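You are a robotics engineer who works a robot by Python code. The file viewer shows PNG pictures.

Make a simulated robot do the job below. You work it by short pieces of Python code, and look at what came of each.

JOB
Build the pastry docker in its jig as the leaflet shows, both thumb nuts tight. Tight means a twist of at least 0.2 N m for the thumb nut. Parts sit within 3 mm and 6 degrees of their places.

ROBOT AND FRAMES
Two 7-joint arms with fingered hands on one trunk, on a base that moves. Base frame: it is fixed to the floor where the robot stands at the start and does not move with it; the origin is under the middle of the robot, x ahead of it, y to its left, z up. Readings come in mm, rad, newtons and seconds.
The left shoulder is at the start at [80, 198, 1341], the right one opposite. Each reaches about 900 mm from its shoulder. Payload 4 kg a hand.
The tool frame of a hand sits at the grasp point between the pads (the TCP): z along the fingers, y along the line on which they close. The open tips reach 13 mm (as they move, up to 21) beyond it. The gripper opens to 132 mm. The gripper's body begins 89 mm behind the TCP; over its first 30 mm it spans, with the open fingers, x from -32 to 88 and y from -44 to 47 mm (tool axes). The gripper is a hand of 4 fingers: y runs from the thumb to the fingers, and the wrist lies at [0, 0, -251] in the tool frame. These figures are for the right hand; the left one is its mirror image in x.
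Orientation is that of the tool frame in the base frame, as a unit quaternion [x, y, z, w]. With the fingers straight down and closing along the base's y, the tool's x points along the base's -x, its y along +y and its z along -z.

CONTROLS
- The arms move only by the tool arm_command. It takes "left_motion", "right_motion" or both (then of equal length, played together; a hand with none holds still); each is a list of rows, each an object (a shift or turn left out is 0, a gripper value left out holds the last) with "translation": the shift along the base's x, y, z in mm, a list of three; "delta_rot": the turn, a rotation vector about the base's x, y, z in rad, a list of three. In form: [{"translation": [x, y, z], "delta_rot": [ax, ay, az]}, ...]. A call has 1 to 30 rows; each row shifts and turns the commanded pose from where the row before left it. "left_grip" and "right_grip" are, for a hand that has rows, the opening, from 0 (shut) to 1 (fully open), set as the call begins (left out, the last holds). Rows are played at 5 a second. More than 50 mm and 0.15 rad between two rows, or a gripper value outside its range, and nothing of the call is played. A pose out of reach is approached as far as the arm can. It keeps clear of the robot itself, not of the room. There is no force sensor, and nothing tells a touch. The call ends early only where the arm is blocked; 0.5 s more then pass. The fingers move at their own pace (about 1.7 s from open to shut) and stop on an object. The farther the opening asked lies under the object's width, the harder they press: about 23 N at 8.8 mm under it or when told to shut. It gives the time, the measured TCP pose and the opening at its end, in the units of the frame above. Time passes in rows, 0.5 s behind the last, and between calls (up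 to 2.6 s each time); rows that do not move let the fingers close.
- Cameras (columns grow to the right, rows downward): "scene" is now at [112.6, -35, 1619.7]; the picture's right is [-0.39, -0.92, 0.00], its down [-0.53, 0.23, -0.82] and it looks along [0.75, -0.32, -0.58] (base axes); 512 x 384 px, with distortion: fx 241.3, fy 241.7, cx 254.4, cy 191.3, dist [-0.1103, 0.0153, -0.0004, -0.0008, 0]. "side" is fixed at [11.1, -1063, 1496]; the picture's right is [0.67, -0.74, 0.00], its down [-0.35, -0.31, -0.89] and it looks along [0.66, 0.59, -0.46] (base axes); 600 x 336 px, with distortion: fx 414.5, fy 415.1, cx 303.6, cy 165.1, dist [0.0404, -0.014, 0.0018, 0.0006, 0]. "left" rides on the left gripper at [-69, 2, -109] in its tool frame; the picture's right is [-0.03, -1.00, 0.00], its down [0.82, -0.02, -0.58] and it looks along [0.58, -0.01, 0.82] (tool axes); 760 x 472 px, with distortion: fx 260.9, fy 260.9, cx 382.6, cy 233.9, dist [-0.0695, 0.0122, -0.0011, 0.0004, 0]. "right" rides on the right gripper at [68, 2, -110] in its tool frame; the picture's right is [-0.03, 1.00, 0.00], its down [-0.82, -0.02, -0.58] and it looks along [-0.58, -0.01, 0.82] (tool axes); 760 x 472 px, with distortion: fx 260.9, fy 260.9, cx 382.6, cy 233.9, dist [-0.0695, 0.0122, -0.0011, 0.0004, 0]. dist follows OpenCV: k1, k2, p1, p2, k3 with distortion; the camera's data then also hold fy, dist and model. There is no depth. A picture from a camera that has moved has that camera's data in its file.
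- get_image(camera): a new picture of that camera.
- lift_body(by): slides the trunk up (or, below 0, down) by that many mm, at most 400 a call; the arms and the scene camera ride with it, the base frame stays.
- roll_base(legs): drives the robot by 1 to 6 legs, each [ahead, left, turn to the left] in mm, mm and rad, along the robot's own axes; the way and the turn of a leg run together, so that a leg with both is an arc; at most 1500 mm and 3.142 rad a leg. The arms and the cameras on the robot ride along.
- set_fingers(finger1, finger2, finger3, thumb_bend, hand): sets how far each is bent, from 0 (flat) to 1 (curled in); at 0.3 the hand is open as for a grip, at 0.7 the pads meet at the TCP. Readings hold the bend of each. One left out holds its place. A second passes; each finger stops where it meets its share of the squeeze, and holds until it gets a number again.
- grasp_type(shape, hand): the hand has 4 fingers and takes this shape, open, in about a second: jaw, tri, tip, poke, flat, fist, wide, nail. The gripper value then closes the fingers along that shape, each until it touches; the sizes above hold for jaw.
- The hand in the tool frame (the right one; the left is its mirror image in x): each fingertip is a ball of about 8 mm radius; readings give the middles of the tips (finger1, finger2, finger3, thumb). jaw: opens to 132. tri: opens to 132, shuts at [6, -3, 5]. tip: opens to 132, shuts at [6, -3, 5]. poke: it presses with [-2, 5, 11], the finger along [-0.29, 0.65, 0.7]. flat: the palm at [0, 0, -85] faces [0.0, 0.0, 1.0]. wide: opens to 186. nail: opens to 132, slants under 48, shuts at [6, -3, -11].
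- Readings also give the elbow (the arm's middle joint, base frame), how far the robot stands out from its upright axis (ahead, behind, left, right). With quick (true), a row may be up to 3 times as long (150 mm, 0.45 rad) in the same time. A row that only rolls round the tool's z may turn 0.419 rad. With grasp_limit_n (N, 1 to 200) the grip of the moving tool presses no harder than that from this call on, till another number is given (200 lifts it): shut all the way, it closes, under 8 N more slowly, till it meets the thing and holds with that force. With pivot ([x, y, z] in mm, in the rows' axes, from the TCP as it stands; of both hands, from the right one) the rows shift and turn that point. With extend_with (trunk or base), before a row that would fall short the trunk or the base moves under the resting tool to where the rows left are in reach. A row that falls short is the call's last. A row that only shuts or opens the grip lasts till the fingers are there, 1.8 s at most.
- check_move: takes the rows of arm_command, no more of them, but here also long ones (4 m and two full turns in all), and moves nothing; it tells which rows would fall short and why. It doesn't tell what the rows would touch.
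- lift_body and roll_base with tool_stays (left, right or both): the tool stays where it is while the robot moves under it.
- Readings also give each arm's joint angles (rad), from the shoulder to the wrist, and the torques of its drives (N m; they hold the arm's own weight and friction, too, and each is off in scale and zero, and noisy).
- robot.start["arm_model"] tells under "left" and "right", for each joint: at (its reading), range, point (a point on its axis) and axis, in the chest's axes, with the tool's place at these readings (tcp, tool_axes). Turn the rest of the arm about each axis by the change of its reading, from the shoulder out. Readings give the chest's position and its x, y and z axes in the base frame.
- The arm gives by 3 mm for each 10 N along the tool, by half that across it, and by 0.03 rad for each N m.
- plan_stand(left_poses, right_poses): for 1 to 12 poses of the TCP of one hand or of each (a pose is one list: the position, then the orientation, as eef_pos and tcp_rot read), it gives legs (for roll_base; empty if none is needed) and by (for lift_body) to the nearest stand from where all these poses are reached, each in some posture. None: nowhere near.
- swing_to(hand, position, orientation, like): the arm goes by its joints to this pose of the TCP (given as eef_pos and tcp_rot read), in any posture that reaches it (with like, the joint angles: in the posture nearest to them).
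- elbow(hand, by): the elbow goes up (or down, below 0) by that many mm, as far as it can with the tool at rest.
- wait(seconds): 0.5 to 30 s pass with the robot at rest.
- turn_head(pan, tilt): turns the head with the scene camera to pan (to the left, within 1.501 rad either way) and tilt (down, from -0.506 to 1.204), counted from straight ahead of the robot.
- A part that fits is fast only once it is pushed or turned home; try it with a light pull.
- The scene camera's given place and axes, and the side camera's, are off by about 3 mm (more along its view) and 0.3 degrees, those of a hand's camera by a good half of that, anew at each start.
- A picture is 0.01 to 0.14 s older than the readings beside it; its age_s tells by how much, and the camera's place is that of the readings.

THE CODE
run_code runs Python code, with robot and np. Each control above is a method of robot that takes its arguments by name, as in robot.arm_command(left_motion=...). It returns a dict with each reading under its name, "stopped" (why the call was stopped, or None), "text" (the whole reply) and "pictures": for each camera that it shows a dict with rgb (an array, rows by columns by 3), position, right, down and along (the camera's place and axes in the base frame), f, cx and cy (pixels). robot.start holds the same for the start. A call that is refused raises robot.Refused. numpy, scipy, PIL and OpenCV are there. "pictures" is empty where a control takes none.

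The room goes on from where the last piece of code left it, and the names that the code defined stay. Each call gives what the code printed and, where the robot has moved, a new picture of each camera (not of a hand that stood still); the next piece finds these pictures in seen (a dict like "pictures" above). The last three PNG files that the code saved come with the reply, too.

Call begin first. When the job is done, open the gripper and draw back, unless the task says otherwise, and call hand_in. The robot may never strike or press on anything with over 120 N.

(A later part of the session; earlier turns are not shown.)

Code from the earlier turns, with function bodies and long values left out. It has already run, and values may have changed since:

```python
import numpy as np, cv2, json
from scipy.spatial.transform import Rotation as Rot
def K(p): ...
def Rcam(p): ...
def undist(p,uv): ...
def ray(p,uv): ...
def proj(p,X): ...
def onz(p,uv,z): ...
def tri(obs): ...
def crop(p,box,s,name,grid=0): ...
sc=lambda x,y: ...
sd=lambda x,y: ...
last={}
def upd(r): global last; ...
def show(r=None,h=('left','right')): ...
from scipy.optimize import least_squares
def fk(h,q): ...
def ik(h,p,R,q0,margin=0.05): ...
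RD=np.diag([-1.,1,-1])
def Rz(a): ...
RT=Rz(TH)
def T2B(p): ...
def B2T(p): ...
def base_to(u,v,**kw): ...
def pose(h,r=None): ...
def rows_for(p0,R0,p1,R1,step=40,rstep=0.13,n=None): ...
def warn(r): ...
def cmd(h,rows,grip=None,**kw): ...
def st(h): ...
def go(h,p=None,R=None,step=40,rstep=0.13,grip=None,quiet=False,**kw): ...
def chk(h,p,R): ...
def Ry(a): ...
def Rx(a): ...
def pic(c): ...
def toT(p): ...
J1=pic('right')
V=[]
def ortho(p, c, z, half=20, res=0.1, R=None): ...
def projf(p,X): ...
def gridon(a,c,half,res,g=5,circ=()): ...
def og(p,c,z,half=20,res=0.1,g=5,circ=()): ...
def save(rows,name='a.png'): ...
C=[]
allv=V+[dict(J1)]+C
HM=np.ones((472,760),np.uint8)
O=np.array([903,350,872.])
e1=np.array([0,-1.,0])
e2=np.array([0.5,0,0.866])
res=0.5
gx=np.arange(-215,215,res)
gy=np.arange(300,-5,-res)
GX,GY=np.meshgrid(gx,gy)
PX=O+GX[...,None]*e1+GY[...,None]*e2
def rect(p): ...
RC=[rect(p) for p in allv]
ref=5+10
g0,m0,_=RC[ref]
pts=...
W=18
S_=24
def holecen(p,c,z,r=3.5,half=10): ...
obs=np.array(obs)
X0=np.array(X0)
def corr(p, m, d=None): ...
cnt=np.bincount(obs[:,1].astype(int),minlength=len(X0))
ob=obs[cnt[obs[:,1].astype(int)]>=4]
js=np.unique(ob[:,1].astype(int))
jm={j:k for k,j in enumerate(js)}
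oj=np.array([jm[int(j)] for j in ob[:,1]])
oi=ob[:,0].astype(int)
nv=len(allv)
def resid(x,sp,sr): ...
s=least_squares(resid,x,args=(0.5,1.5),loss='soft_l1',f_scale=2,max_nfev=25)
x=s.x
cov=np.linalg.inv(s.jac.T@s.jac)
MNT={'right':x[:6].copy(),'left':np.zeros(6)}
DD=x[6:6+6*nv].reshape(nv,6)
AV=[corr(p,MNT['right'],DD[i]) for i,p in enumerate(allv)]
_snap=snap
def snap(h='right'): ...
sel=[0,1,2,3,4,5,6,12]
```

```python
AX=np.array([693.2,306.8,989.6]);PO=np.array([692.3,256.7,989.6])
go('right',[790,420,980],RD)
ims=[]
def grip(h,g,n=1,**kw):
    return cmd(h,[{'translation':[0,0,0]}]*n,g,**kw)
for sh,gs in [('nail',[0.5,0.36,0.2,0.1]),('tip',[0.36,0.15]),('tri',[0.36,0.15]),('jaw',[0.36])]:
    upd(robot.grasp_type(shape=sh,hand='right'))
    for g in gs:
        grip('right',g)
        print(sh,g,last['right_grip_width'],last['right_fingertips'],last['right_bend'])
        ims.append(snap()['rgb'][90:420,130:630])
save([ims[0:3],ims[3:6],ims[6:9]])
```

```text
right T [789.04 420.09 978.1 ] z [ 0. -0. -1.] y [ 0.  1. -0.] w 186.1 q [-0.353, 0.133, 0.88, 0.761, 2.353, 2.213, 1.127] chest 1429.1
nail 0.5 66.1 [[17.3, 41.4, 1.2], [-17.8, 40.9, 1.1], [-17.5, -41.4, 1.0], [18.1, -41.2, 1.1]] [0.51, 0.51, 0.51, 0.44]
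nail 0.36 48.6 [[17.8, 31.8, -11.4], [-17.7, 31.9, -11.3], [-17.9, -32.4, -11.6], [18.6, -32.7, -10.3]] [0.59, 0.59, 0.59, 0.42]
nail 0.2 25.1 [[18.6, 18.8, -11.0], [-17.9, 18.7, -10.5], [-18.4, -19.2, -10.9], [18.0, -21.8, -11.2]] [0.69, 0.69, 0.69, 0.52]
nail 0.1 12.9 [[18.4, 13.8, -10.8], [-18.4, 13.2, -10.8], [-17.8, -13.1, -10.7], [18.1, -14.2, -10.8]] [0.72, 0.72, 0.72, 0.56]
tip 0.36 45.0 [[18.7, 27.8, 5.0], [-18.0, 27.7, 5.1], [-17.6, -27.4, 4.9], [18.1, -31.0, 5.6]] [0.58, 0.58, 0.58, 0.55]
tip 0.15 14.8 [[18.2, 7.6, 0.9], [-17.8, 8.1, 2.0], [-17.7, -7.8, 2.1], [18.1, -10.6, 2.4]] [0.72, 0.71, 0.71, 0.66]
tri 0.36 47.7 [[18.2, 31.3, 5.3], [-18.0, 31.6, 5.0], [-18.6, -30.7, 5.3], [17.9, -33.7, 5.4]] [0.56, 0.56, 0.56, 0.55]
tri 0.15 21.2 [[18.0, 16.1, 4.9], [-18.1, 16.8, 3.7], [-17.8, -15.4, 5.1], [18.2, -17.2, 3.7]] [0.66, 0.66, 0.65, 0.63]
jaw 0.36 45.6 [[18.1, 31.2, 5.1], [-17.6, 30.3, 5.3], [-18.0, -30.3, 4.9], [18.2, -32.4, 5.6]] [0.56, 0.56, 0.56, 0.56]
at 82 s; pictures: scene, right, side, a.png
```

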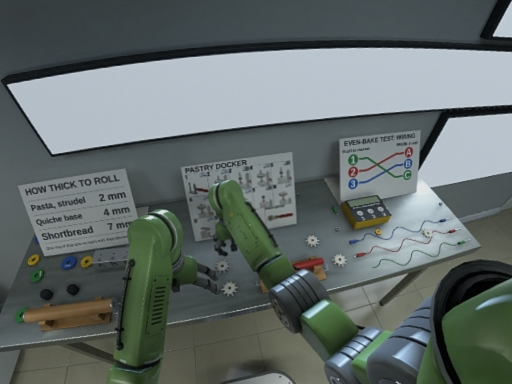

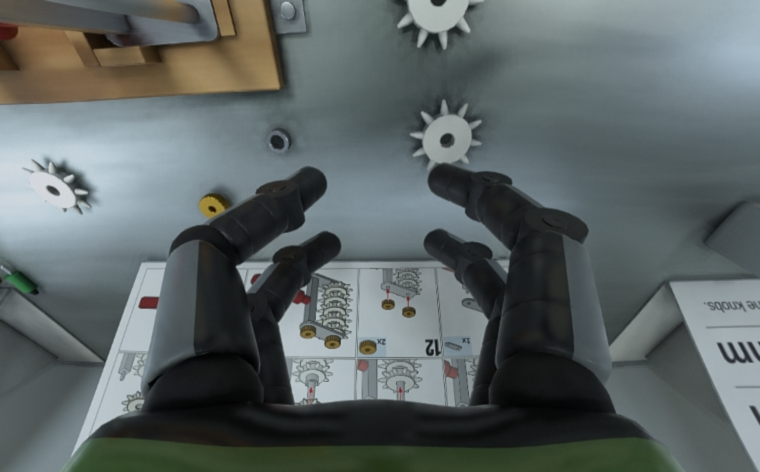

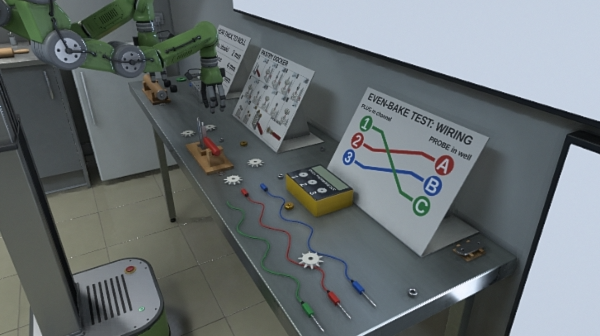

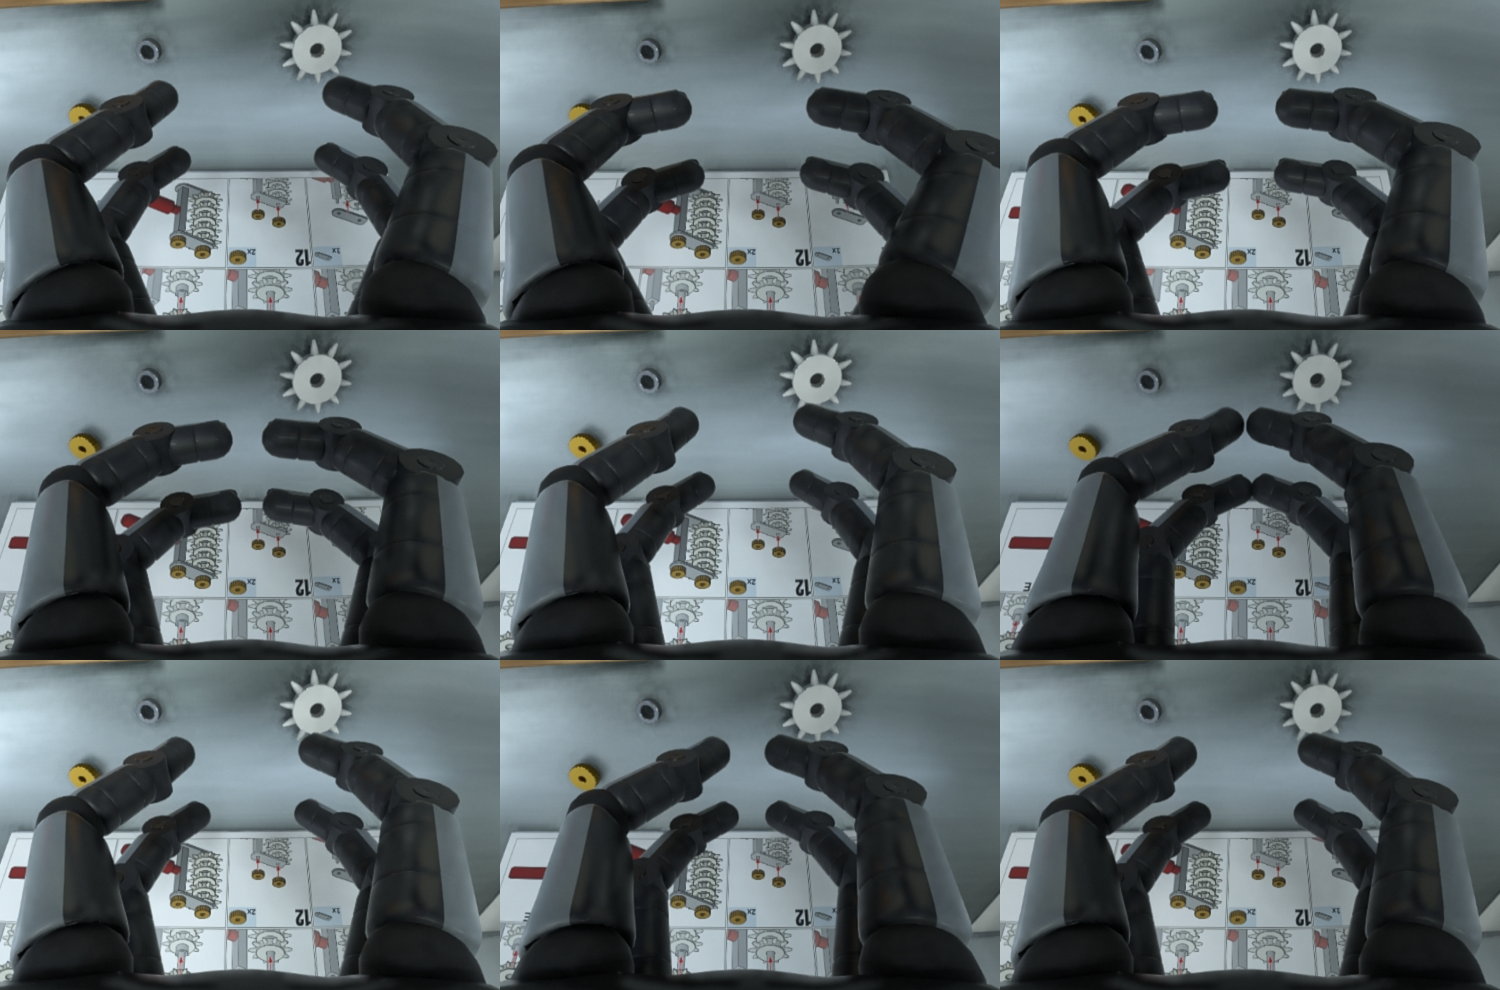

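```python
RL=Rx(-0.87)@Rz(np.pi/2)@RD
go('right',[770,400,1010],Rz(np.pi/2)@RD)
st('left')
upd(robot.grasp_type(shape='wide',hand='left'))
chk('left',[700,600,1050],RL)
```

```text
right T [ 769.9   399.62 1010.7 ] z [-0.  0. -1.] y [-1. -0.  0.] w 47.4 q [-0.316, -0.052, 1.243, 0.588, 2.354, 2.224, -0.49] chest 1432.8
left T [ 623.89  561.41 1087.4 ] z [ 0.01 -0.01 -1.  ] y [ 0.01  1.   -0.01] w 132.0 q [-0.288, -0.841, 1.621, 1.283, 1.871, 2.838, -2.555] chest 1432.8
left hand would fall short: row 3 (row 3: joint 3, 6 at its end (1 is at the shoulder); short by 6.0 mm and 0.122 rad; another posture of the arm reaches the last pose; with extend_with the robot looks for a place from which the rows are in reach)
left fingertips at the last pose, as now bent (base frame): [[760.0, 407.0, 1043.0], [753.0, 385.0, 1070.0], [947.0, 322.0, 1070.0], [955.0, 346.0, 1043.0]]
at 86 s; pictures: scene, right, left, side
```

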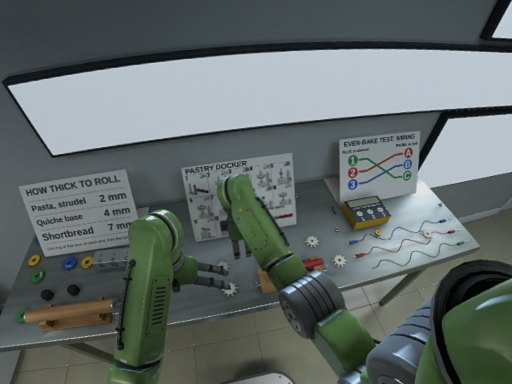

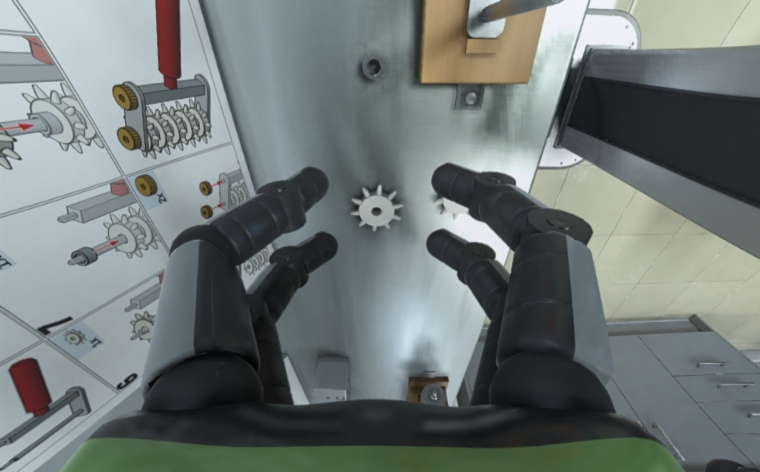

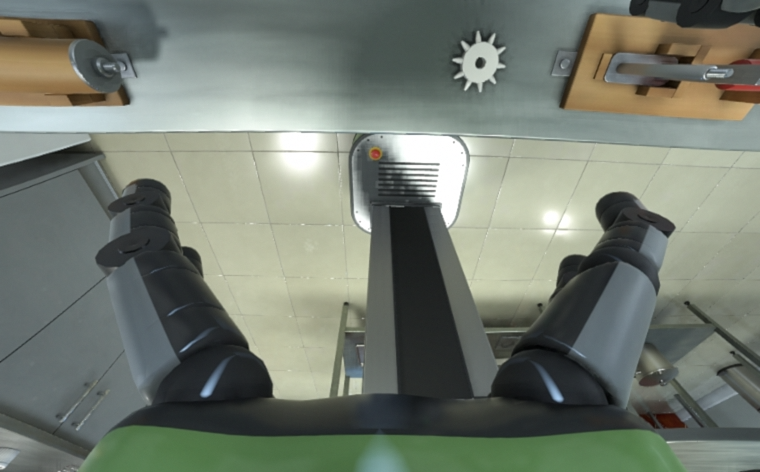

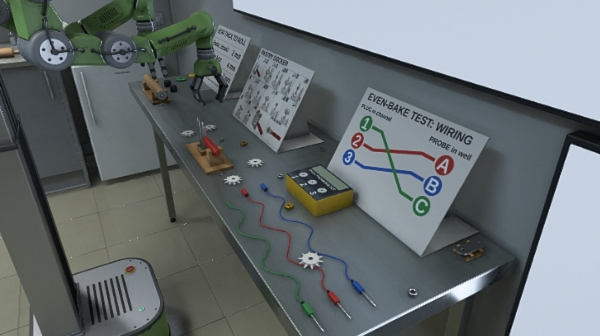

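```python
go('left',[700,600,1010],RD)
go('left',[740,600,1000],Rz(np.pi/2)@RD)
chk('left',[770,560,1000],RL)
go('left',[770,560,1000],RL)
```

```text
left T [ 699.2   598.63 1006.4 ] z [ 0.    0.01 -1.  ] y [-0.    1.    0.01] w 186.1 q [-0.136, -0.44, 1.22, 1.145, 2.166, 2.484, -2.391] chest 1433.4
left T [ 740.92  599.58 1002.5 ] z [-0. -0. -1.] y [-1.  0.  0.] w 186.1 q [-0.115, -0.112, 0.833, 1.267, 2.051, 2.635, -0.969] chest 1433.4
left hand would fall short: row 6, 7 (row 6: joint 5 at its end (1 is at the shoulder); short by 5.0 mm and 0.087 rad; another posture of the arm reaches the last pose; with extend_with the robot looks for a place from which the rows are in reach)
left fingertips at the last pose, as now bent (base frame): [[814.0, 348.0, 993.0], [807.0, 326.0, 1021.0], [1001.0, 264.0, 1021.0], [1008.0, 287.0, 994.0]]
!! left hand out of reach, approached as far as the arm can: row 6 (row 6: joint 5 at its end (1 is at the shoulder); short by 5.0 mm and 0.087 rad)
left T [ 763.71  569.32 1000.2 ] z [ 0.01 -0.61 -0.79] y [-1.   -0.01 -0.01] w 186.1 q [0.175, 0.091, 0.473, 1.349, 2.862, 2.499, -0.892] chest 1420.4
at 94 s; pictures: scene, left, side
```

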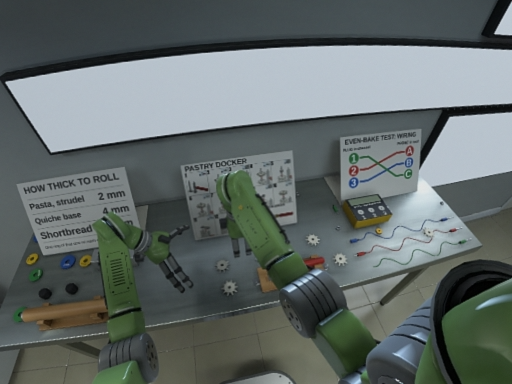

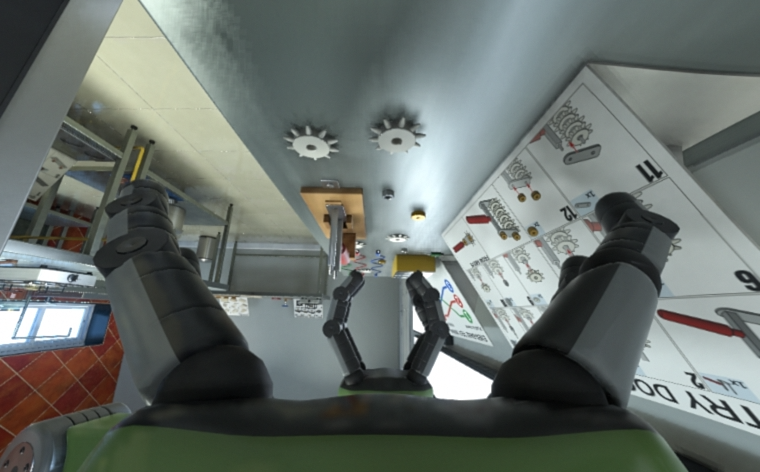

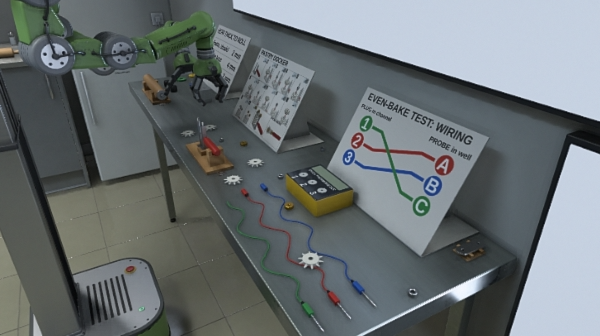

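```python
st('right')
RL=Rx(-0.6)@Rz(np.pi/2)@RD
go('left',[770,460,1000],RL)
st('right')
ims=[]
def sideview(p,c,half=60,res=0.25,g=10):
    # plane v=const seen from +v: right = -u, up = +z
    n=int(2*half/res); t=(np.arange(n)-(n-1)/2)*res
    A,B=np.meshgrid(-t,-t)
    X=np.stack([c[0]+A,c[1]+0*A,c[2]+B],-1)
    uv=projf(p,X).reshape(n,n,2).astype(np.float32)
    a=cv2.remap(p['rgb'],uv[...,0],uv[...,1],cv2.INTER_CUBIC)
    return gridon(a,(c[2],c[0]),half,res,g)
for sh,gs in [('jaw',[0.36,0.13,0.02]),('nail',[0.36,0.2]),('tip',[0.25])]:
    upd(robot.grasp_type(shape=sh,hand='right'))
    for g in gs:
        grip('right',g,n=3)
        print(sh,g,last['right_grip_width'],last['right_fingertips'],last['right_bend'])
        tp=pose('right')[0]
        a=sideview(snap('left'),tp+[0,18,25]); ims.append(np.clip(255*(a/255.)**0.65,0,255).astype(np.uint8))
st('right')
save([ims[0:3],ims[3:6]])
```

```text
right T [ 770.48  397.82 1013.1 ] z [-0.  0. -1.] y [-1. -0.  0.] w 47.4 q [-0.316, -0.063, 1.309, 0.548, 2.339, 2.246, -0.503] chest 1420.4
!! left hand out of reach, approached as far as the arm can: row 2 (row 2: joint 5 at its end (1 is at the shoulder); short by 13.0 mm and 0.0 rad)
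left T [ 766.44  508.41 1000.4 ] z [ 0.   -0.58 -0.81] y [-1.  0. -0.] w 186.1 q [0.017, 0.122, 0.44, 1.415, 2.864, 2.445, -0.703] chest 1407.3
right T [ 770.8   398.13 1010.4 ] z [-0.  0. -1.] y [-1. -0.  0.] w 47.4 q [-0.318, -0.072, 1.395, 0.463, 2.344, 2.238, -0.496] chest 1407.3
jaw 0.36 47.3 [[18.1, 31.0, 4.6], [-18.7, 30.5, 4.8], [-18.2, -31.3, 5.1], [18.0, -31.4, 4.9]] [0.56, 0.56, 0.56, 0.56]
jaw 0.13 17.6 [[18.0, 16.1, 4.9], [-17.6, 16.0, 5.5], [-18.2, -15.5, 4.6], [18.2, -16.8, 4.9]] [0.65, 0.65, 0.65, 0.65]
jaw 0.02 2.6 [[18.3, 9.5, 5.5], [-18.9, 8.1, 4.8], [-18.3, -9.3, 5.2], [18.6, -8.8, 5.5]] [0.7, 0.69, 0.69, 0.69]
nail 0.36 48.2 [[17.6, 32.2, -10.9], [-18.1, 30.7, -11.1], [-18.1, -30.9, -11.2], [18.2, -30.8, -10.0]] [0.6, 0.6, 0.6, 0.43]
nail 0.2 25.3 [[18.5, 20.4, -10.7], [-18.3, 21.2, -11.5], [-17.9, -20.1, -11.1], [17.4, -21.3, -10.8]] [0.68, 0.67, 0.67, 0.51]
tip 0.25 31.8 [[17.9, 23.8, 5.1], [-18.1, 22.3, 5.4], [-18.1, -23.5, 5.2], [18.2, -23.8, 4.9]] [0.6, 0.61, 0.61, 0.6]
right T [ 770.96  398.29 1010.3 ] z [-0.  0. -1.] y [-1. -0.  0.] w 31.8 q [-0.318, -0.072, 1.395, 0.463, 2.344, 2.238, -0.496] chest 1407.3
at 109 s; pictures: scene, right, left, side, a.png
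```

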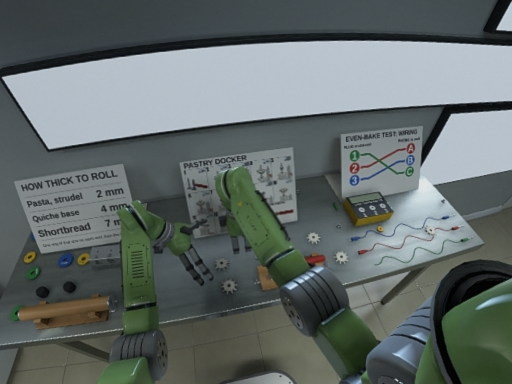

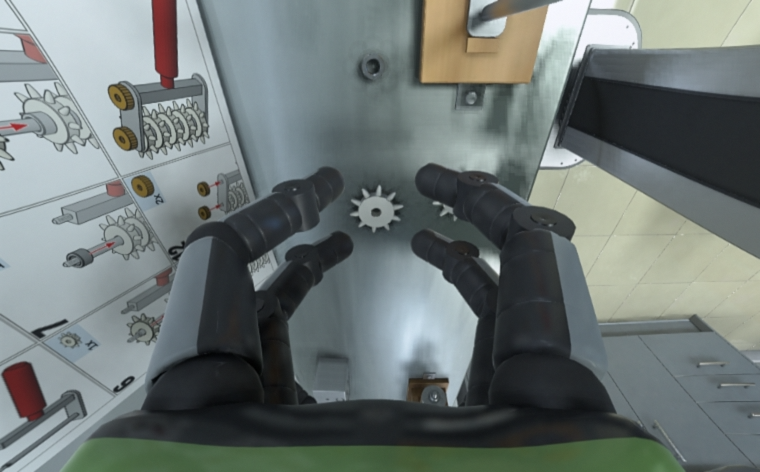

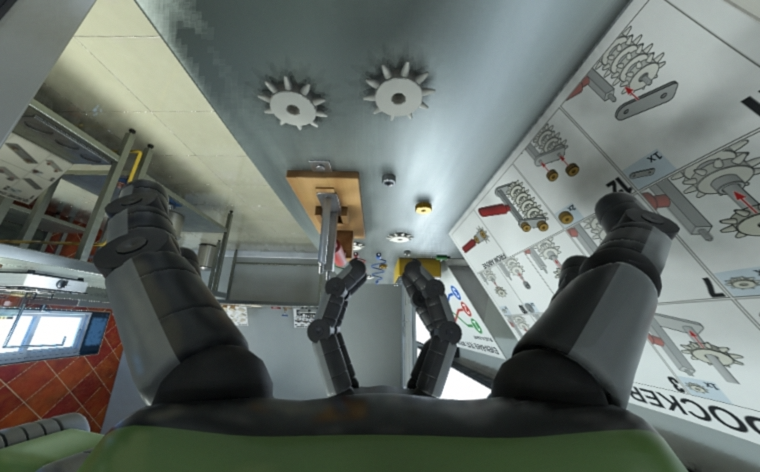

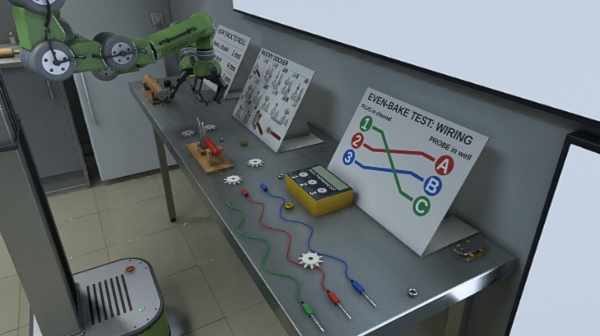

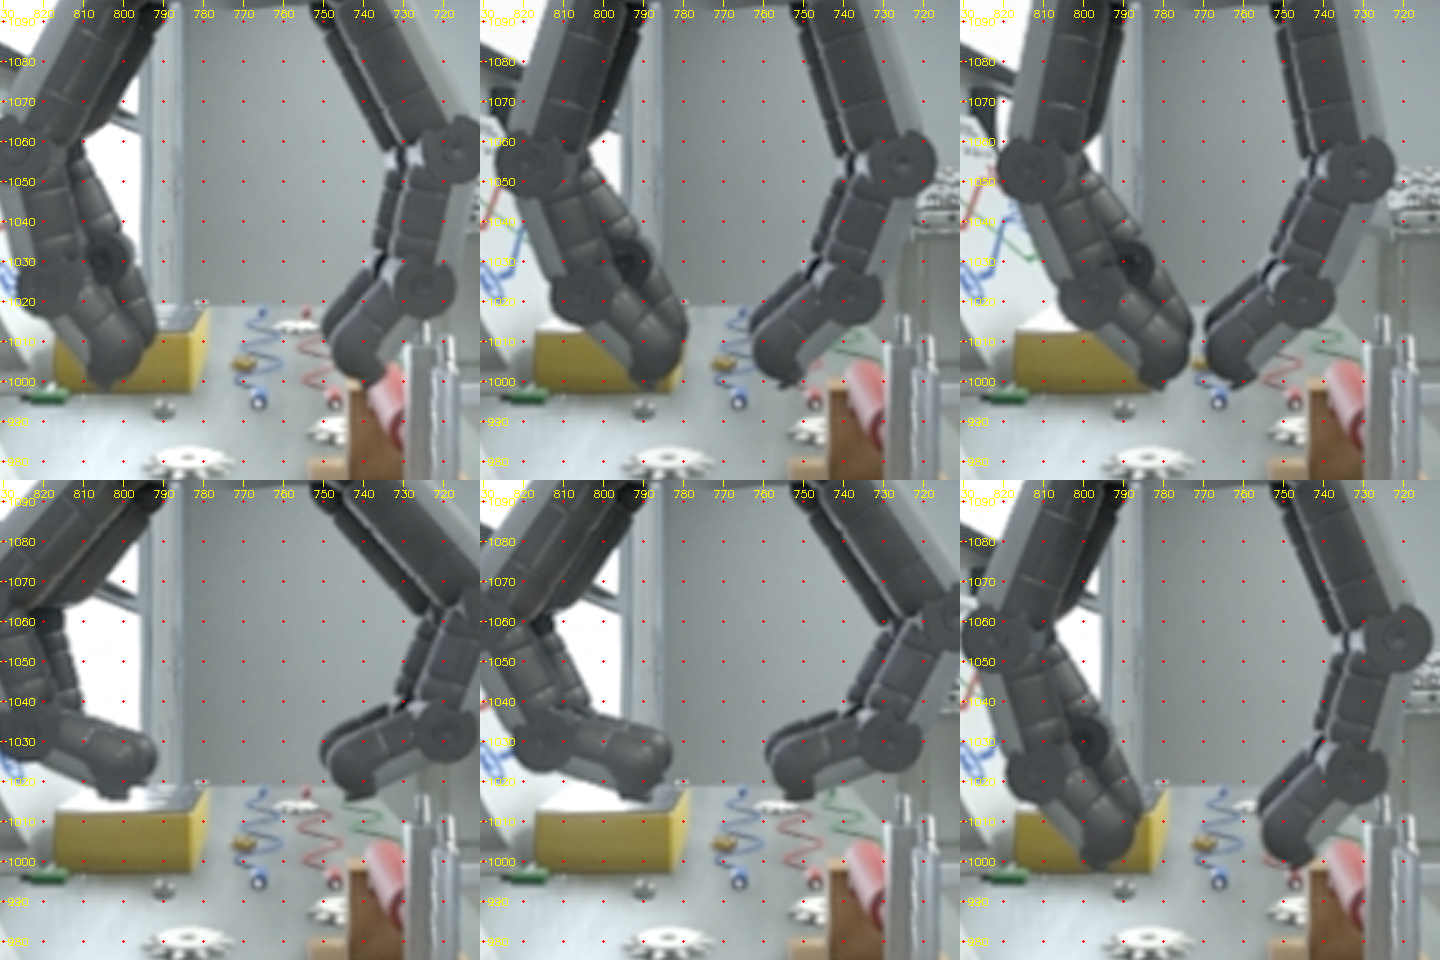

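```python
go('left',[720,640,1020],Rx(-0.5)@Rz(np.pi/2)@RD)
upd(robot.lift_body(by=15))
upd(robot.grasp_type(shape='jaw',hand='right'))
go('right',[770,460,940],RD,grip=0.6)
from scipy.ndimage import map_coordinates
def gray(p): return cv2.cvtColor(p['rgb'],cv2.COLOR_RGB2GRAY).astype(np.float32)
def samp(p,X,g=None):
    g=gray(p) if g is None else g
    uv=projf(p,X); return map_coordinates(g,[uv[:,1],uv[:,0]],order=1,mode='nearest').reshape(np.shape(X)[:-1])
def fitcirc(p,c,z,r,sign,dr=2.0,angs=None,g=None,it=3,fixr=False):
    # edge of a circle on plane z; sign=+1: brighter outward
    c=np.array(c[:2],float);angs=np.arange(0,360,5) if angs is None else np.array(angs);a=np.radians(angs);d=np.stack([np.cos(a),np.sin(a)],-1)
    g=gray(p) if g is None else g
    for k in range(it):
        rr=r+np.arange(-dr,dr+.01,0.05)
        X=np.concatenate([c+rr[None,:,None]*d[:,None,:],np.full((len(a),len(rr),1),z)],-1)
        s=samp(p,X,g);s=cv2.GaussianBlur(s,(0,0),sigmaX=5,sigmaY=0.01);gr=np.gradient(s,axis=1)*sign
        if sign==0: gr=np.abs(np.gradient(s,axis=1))
        i=gr.argmax(1);w=gr.max(1);w=np.clip(w/np.percentile(w,70),0,1)*((i>2)&(i<len(rr)-3));P=c+rr[i][:,None]*d
        f=lambda x:w*(np.linalg.norm(P-x[:2],axis=1)-(r if fixr else x[2]))
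        o=least_squares(f,np.r_[c,r],loss='cauchy',f_scale=0.15);c=o.x[:2];r=r if fixr else o.x[2];dr=max(1.0,dr*0.7)
    return c,r,float(np.median(np.abs(o.fun)))
def wheelfit(p,c,z=878.1,half=16):
    P,s=holecen(p,c,z,5.2,half)
    c1,r1,e1=fitcirc(p,P,z,5.2,+1,1.5)
    c2,r2,e2=fitcirc(p,c1,z,19,-1,1.5)
    a=np.radians(np.arange(0,360,1.));X=np.stack([np.stack([c1[0]+r*np.cos(a),c1[1]+r*np.sin(a),0*a+z-4],-1) for r in (23.5,24.5,25.5)])
    sg=samp(p,X).mean(0);ph=np.degrees(np.angle(np.sum((sg-sg.mean())*np.exp(1j*10*a))))/10
    print('hole',c1,round(r1,2),round(e1,2),'rim',c2,round(r2,2),round(e2,2),'spike at',round(ph,1),'score',round(float(s),2))
    return c1,ph
upd(robot.wait(seconds=0.5));p=snap()
c,ph=wheelfit(p,(779,468))
for i in [8,13,16]:
    try: wheelfit(AV[i],c)
    except Exception as e: print(e)
save([[og(p,c,878.1,40,0.1,circ=[(*c,5.2),(*c,19)])]])
```

```text
left T [ 721.2   640.19 1020.1 ] z [ 0.   -0.48 -0.88] y [-1. -0. -0.] w 186.1 q [0.283, -0.206, 0.993, 1.203, 2.382, 2.88, -1.333] chest 1406.8
right T [768.39 459.03 937.5 ] z [-0. -0. -1.] y [-0.01  1.   -0.  ] w 79.0 q [-0.442, 0.113, 0.857, 0.717, 2.431, 2.084, 1.286] chest 1421.9
hole [779.11 470.73] 5.51 0.1 rim [779.01 470.69] 18.82 0.09 spike at 8.5 score 0.95
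hole [778.48 472.35] 5.4 0.11 rim [778.4  472.37] 19.0 0.1 spike at 9.2 score 0.96
hole [778.56 472.57] 5.41 0.1 rim [778.33 472.31] 18.78 0.12 spike at 8.5 score 0.95
hole [778.53 472.14] 5.51 0.06 rim [778.52 472.14] 18.98 0.09 spike at 9.1 score 0.95
at 117 s; pictures: scene, right, left, side, a.png
```

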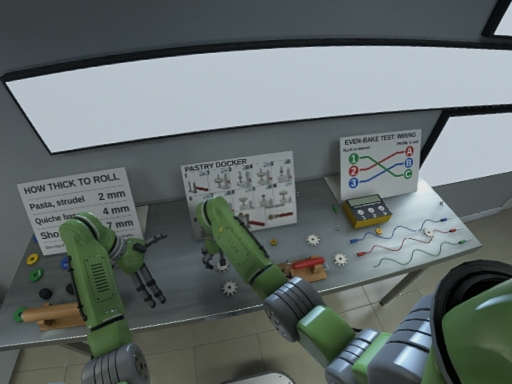

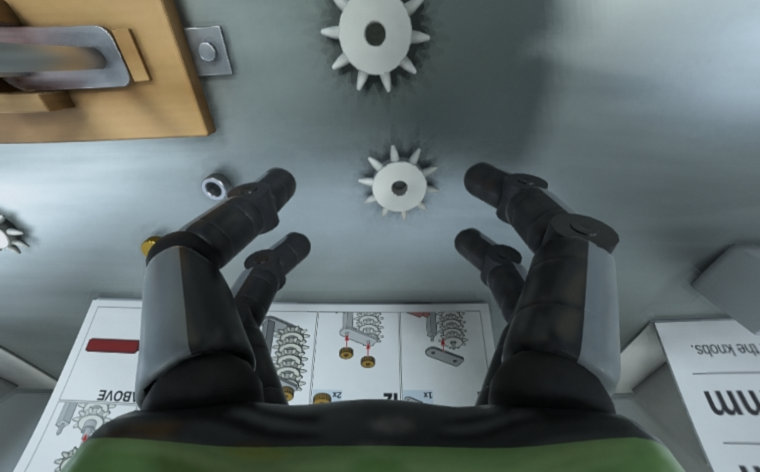

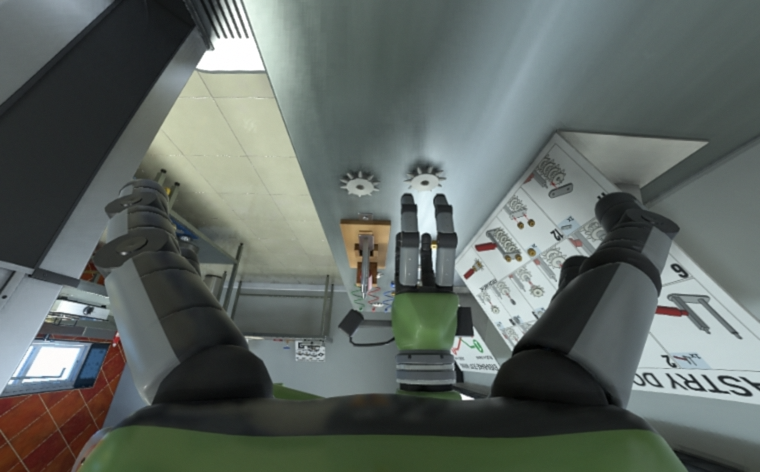

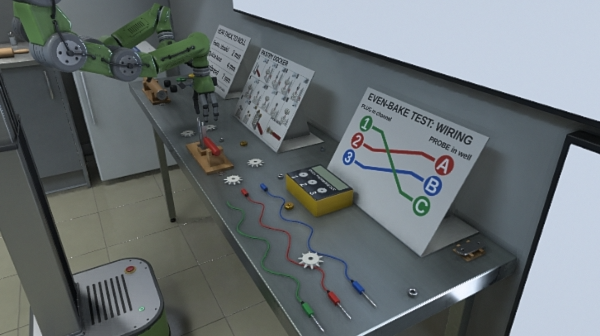

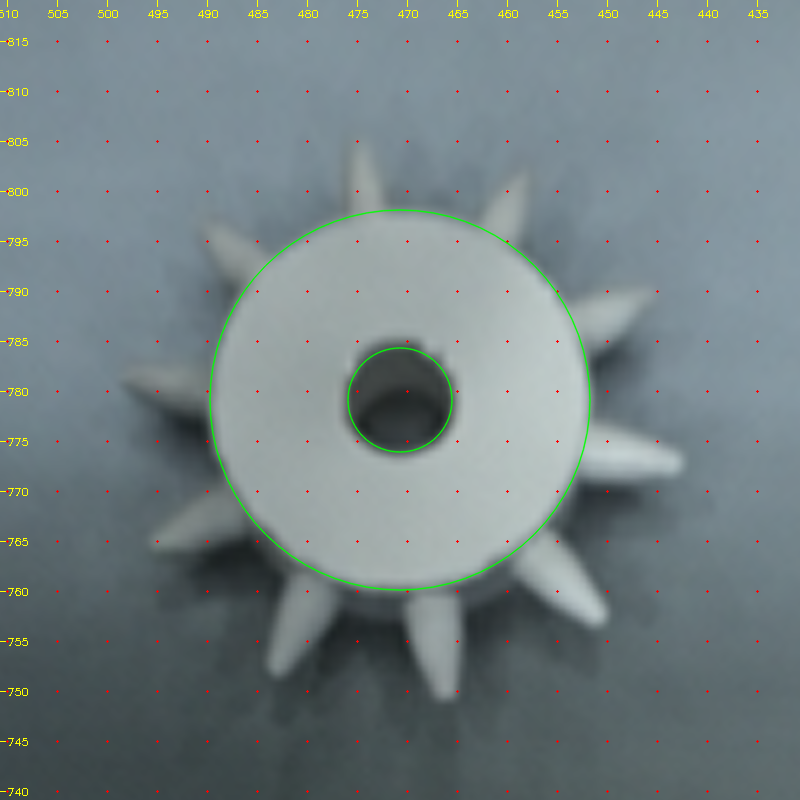

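```python
vs=[corr(p,MNT['right']) for p in V+C]
PCT={'right':np.mean([p['tR'].T@(p['position']-p['tp']) for p in vs],0)}
RCT={'right':Rot.from_matrix([Rcam(p)@p['tR'] for p in vs]).mean().as_matrix()}  # tool -> cam
print(PCT)
def vtool(p,h='right'):
    R=Rcam(p).T@RCT[h]; return p['position']-R@PCT[h],R
def intool(p,h='right'):
    q=dict(p);q['position']=PCT[h];q['right'],q['down'],q['along']=RCT[h];return q
def drawtips(p,s=3,box=(230,130,530,310)):
    q=intool(p);a=cv2.resize(p['rgb'][box[1]:box[3],box[0]:box[2]],None,fx=s,fy=s,interpolation=cv2.INTER_CUBIC)
    a=np.clip(255*(a/255.)**0.7,0,255).astype(np.uint8)
    for t in p['tips']:
        d=t-q['position'];D=np.linalg.norm(d);d/=D;e1=np.cross(d,[0,0,1]);e1/=np.linalg.norm(e1);e2=np.cross(d,e1)
        an=np.linspace(0,2*np.pi,40)[:,None];uv=projf(q,t+8*(np.cos(an)*e1+np.sin(an)*e2))
        cv2.polylines(a,[np.round(((uv-box[:2]+.5)*s-.5)*16).astype(np.int32)],True,(0,255,0),1,cv2.LINE_AA,4)
    return a
def rel(h,d,drot=None,step=20,n=None,grip=None,hold=0,rstep=0.13,**kw):
    d=T2B(d);rv=np.zeros(3) if drot is None else RT@np.array(drot,float)
    n=n or max(1,int(np.ceil(max(np.linalg.norm(d)/step,np.linalg.norm(rv)/rstep))))
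    rows=[{'translation':(d/n).tolist(),'delta_rot':(rv/n).tolist()} for _ in range(n)]+[{'translation':[0,0,0]}]*hold
    return cmd(h,rows,grip,**kw)
# gap on tool y: spikes at 8.5+36k -> gap at 98.5 deg
yaw=np.radians(8.7)
go('right',[778.6,472,905],Rz(yaw)@RD,grip=0.45)
rel('right',[0,0,0],hold=2);p=snap();st('right')
c,ph=wheelfit(p,c);tp,tR=vtool(p);print(tp,tR[:,2],np.degrees(np.arctan2(tR[1,1],tR[0,1])),p['tips'])
save([[drawtips(p,4)]])
```

```text
{'right': array([  68.52,    3.44, -106.18])}
right T [779.5  473.12 906.6 ] z [ 0.  0. -1.] y [-0.15  0.99  0.  ] w 63.5 q [-0.454, 0.215, 0.723, 0.66, 2.512, 1.937, 1.234] chest 1421.9
right T [779.18 472.81 906.8 ] z [ 0.01  0.   -1.  ] y [-0.15  0.99  0.  ] w 59.2 q [-0.452, 0.211, 0.724, 0.661, 2.513, 1.936, 1.234] chest 1423.3
hole [779.46 471.33] 5.49 0.08 rim [779.41 471.36] 18.86 0.08 spike at 8.9 score 0.95
[780.   471.5  907.24] [ 0.01  0.   -1.  ] 98.65577110236806 [[ 18.2  36.5   5.1]
 [-18.5  37.4   4.9]
 [-18.8 -38.    4.7]
 [ 18.4 -36.8   4.8]]
at 118 s; pictures: scene, right, side, a.png
```

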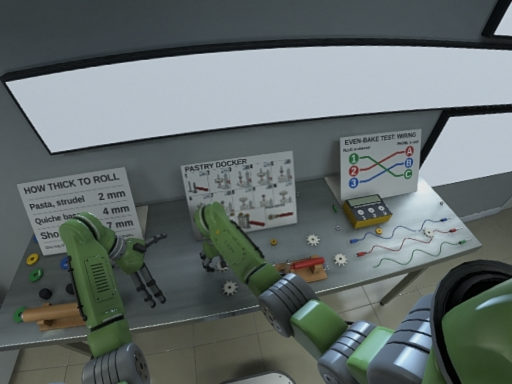

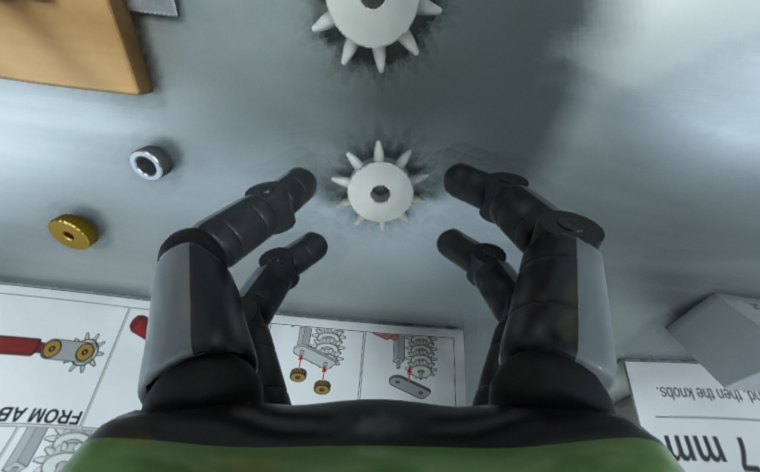

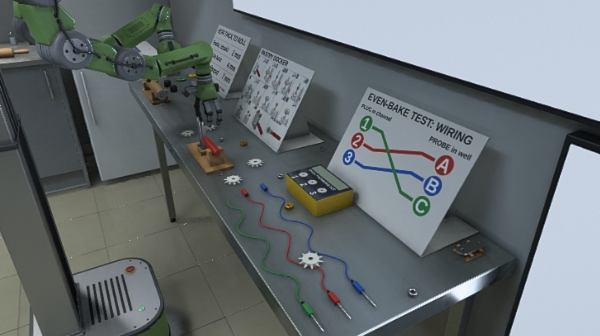

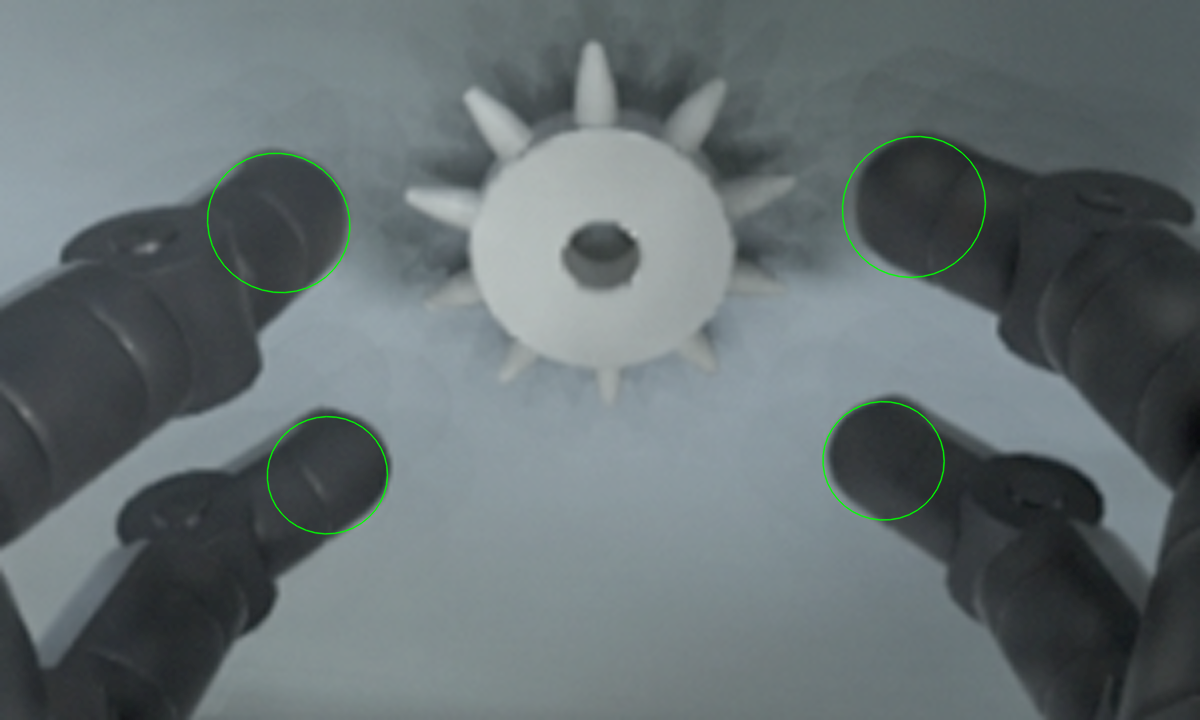

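```python
def tipshift(p0,p1,h='right'):
    q=intool(p0,h);out=[];g0=gray(p0);g1=gray(p1)
    for t in p0['tips']:
        u,v=projf(q,t+[0,np.sign(t[1])*10,-10])[0].round().astype(int)
        a=g0[v-18:v+19,u-22:u+23];b=g1[v-24:v+25,u-28:u+29]
        a=np.minimum(a,70);b=np.minimum(b,70)
        cc=cv2.matchTemplate(b,a,cv2.TM_CCOEFF_NORMED);y,x=np.unravel_index(cc.argmax(),cc.shape)
        if 0<x<12 and 0<y<12:
            x=x+0.5*(cc[y,x-1]-cc[y,x+1])/(cc[y,x-1]-2*cc[y,x]+cc[y,x+1]);xi=int(round(x));y=y+0.5*(cc[y-1,xi]-cc[y+1,xi])/(cc[y-1,xi]-2*cc[y,xi]+cc[y+1,xi])
        out+= [x-6,y-6]
    return np.array(out)
rel('right',[-0.7,-0.2,-19],step=8,hold=2);p0=snap()
print(vtool(p0)[0],p0['tp'],last['right_joint torques'])
for k in range(5):
    rel('right',[0,0,-1.3],hold=1);p=snap()
    cc_,r_,e_=fitcirc(p,c,878.1,19,-1,1.5)
    print(k,vtool(p)[0],p['tp'],round(r_,2),p['tips'][:,2],tipshift(p0,p),last['right_joint torques'][1:4])
    if np.abs(tipshift(p0,p)).max()>1.0: break
```

```text
[778.72 471.75 887.27] [778.64 471.89 888.3 ] [0.21, 13.26, 12.99, 5.43, -0.12, -0.05, 0.04]
0 [779.75 471.28 885.83] [778.63 471.26 887.7 ] 18.79 [5.1 4.9 4.7 4.8] [-0.09  0.18 -0.05  0.   -0.01 -0.02 -0.01 -0.04] [13.65, 12.71, 5.0]
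1 [777.79 470.72 885.49] [777.17 470.58 886.5 ] 18.88 [5.1 4.9 4.7 4.8] [-0.06  0.17  0.01  0.05  0.01  0.01  0.02 -0.01] [13.68, 12.8, 4.75]
2 [778.39 471.01 884.36] [778.41 471.3  884.9 ] 18.95 [5.1 4.9 4.7 4.8] [-0.02  0.24  0.02  0.   -0.15 -0.03  0.03 -0.02] [13.06, 12.45, 4.76]
3 [778.49 471.05 884.74] [778.47 471.42 885.3 ] 18.91 [5.1 4.9 4.7 4.8] [-0.77 -0.21 -0.01 -0.01  0.97 -0.66  0.01 -0.02] [12.69, 10.98, 3.67]
4 [778.87 472.14 885.81] [778.66 471.48 885.2 ] 19.17 [5.1 4.9 4.7 4.8] [ 0.01 -0.07  0.04  0.05  0.34 -0.2   0.06  0.02] [11.48, 9.88, 3.33]
at 122 s; pictures: scene, right, side
```

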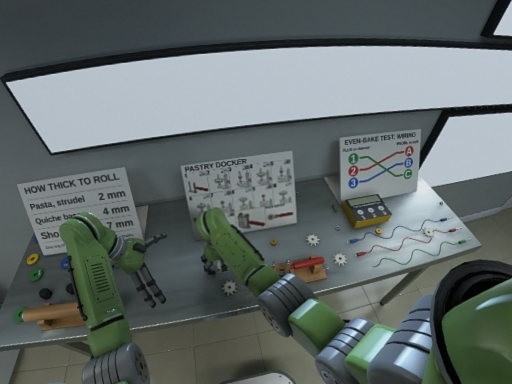

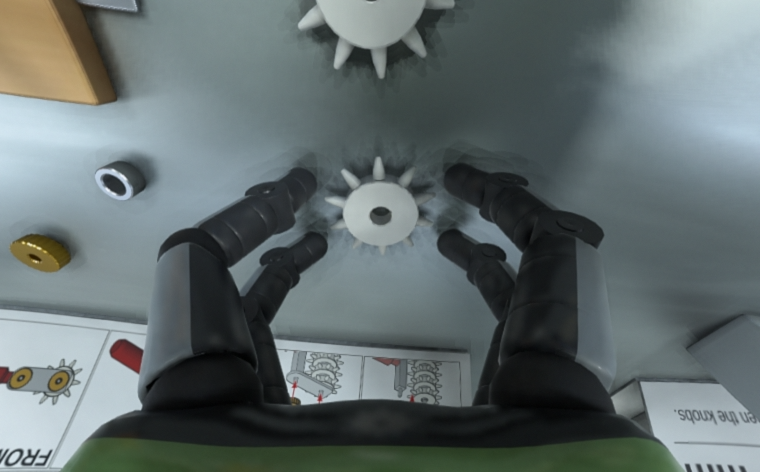

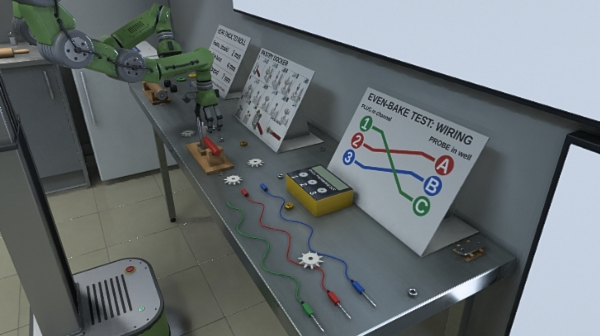

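```python
rel('right',[0,0,3.6],hold=2);p=snap();print(vtool(p)[0],p['tp'],last['right_joint torques'])
c,ph=wheelfit(p,c)
def overlay(p,circs,box,s=6,pts=(),gam=0.8):
    box=[int(b) for b in box]
    a=cv2.resize(p['rgb'][box[1]:box[3],box[0]:box[2]],None,fx=s,fy=s,interpolation=cv2.INTER_CUBIC)
    a=np.clip(255*(a/255.)**gam,0,255).astype(np.uint8)
    an=np.linspace(0,2*np.pi,60);cols=[(0,255,0),(255,0,0),(0,128,255),(255,255,0),(255,0,255),(0,255,255)]
    for k,(u,v,z,r) in enumerate(circs):
        uv=projf(p,np.stack([u+r*np.cos(an),v+r*np.sin(an),z+0*an],-1))
        cv2.polylines(a,[np.round(((uv-box[:2]+.5)*s-.5)*16).astype(np.int32)],True,cols[k%6],1,cv2.LINE_AA,4)
    for X in pts:
        uv=(projf(p,X)[0]-box[:2]+.5)*s-.5;cv2.circle(a,tuple(np.round(uv).astype(int)),2,(255,0,0),-1)
    return a
def boxat(p,X,hw,hh=None):
    u,v=projf(p,X)[0];hh=hh or hw;u=int(np.clip(u,hw,p['rgb'].shape[1]-hw));v=int(np.clip(v,hh,p['rgb'].shape[0]-hh));return (u-hw,v-hh,u+hw,v+hh)
pts=[[c[0]+28*np.cos(np.radians(ph+36*k)),c[1]+28*np.sin(np.radians(ph+36*k)),874.1] for k in range(10)]
a=overlay(p,[(*c,878.1,19),(*c,870.1,19),(*c,870.1,5.5),(*c,878.1,5.5)],boxat(p,[*c,876],70),6,pts)
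n1=(832.06,262.8)
b=overlay(AV[13],[(*n1,880.3,12.5),(*n1,870.1,12.5)],boxat(AV[13],[*n1,876],35),12)
save([[a,b]])
Pc,s_=holecen(p,(832,263),880.3,3.5,10);cn,rn,_=fitcirc(p,Pc,880.3,3.5,1,1.5)
Pc,s_=holecen(p,(775,338),880,5.5,10);cs,rs,_=fitcirc(p,Pc,880.3,5.5,1,1.5);print(cn,rn,cs,rs)
save([[overlay(p,[(*cn,880.3,12.5),(*cn,870.1,12.5)],boxat(p,[*cn,876],38),10),overlay(p,[(*cs,880.3,8.5),(*cs,870.1,8.5)],boxat(p,[*cs,876],38),10)]],'b.png')
```

```text
[778.78 471.76 884.69] [778.64 472.21 884.1 ] [0.15, 12.61, 12.25, 5.34, 0.02, -0.08, 0.1]
hole [778.76 471.73] 5.49 0.05 rim [778.79 471.71] 18.84 0.09 spike at 8.7 score 0.95
[831.69 263.26] 2.7907291656493687 [774.82 340.87] 5.822812397225765
at 123 s; pictures: scene, side, a.png, b.png
```

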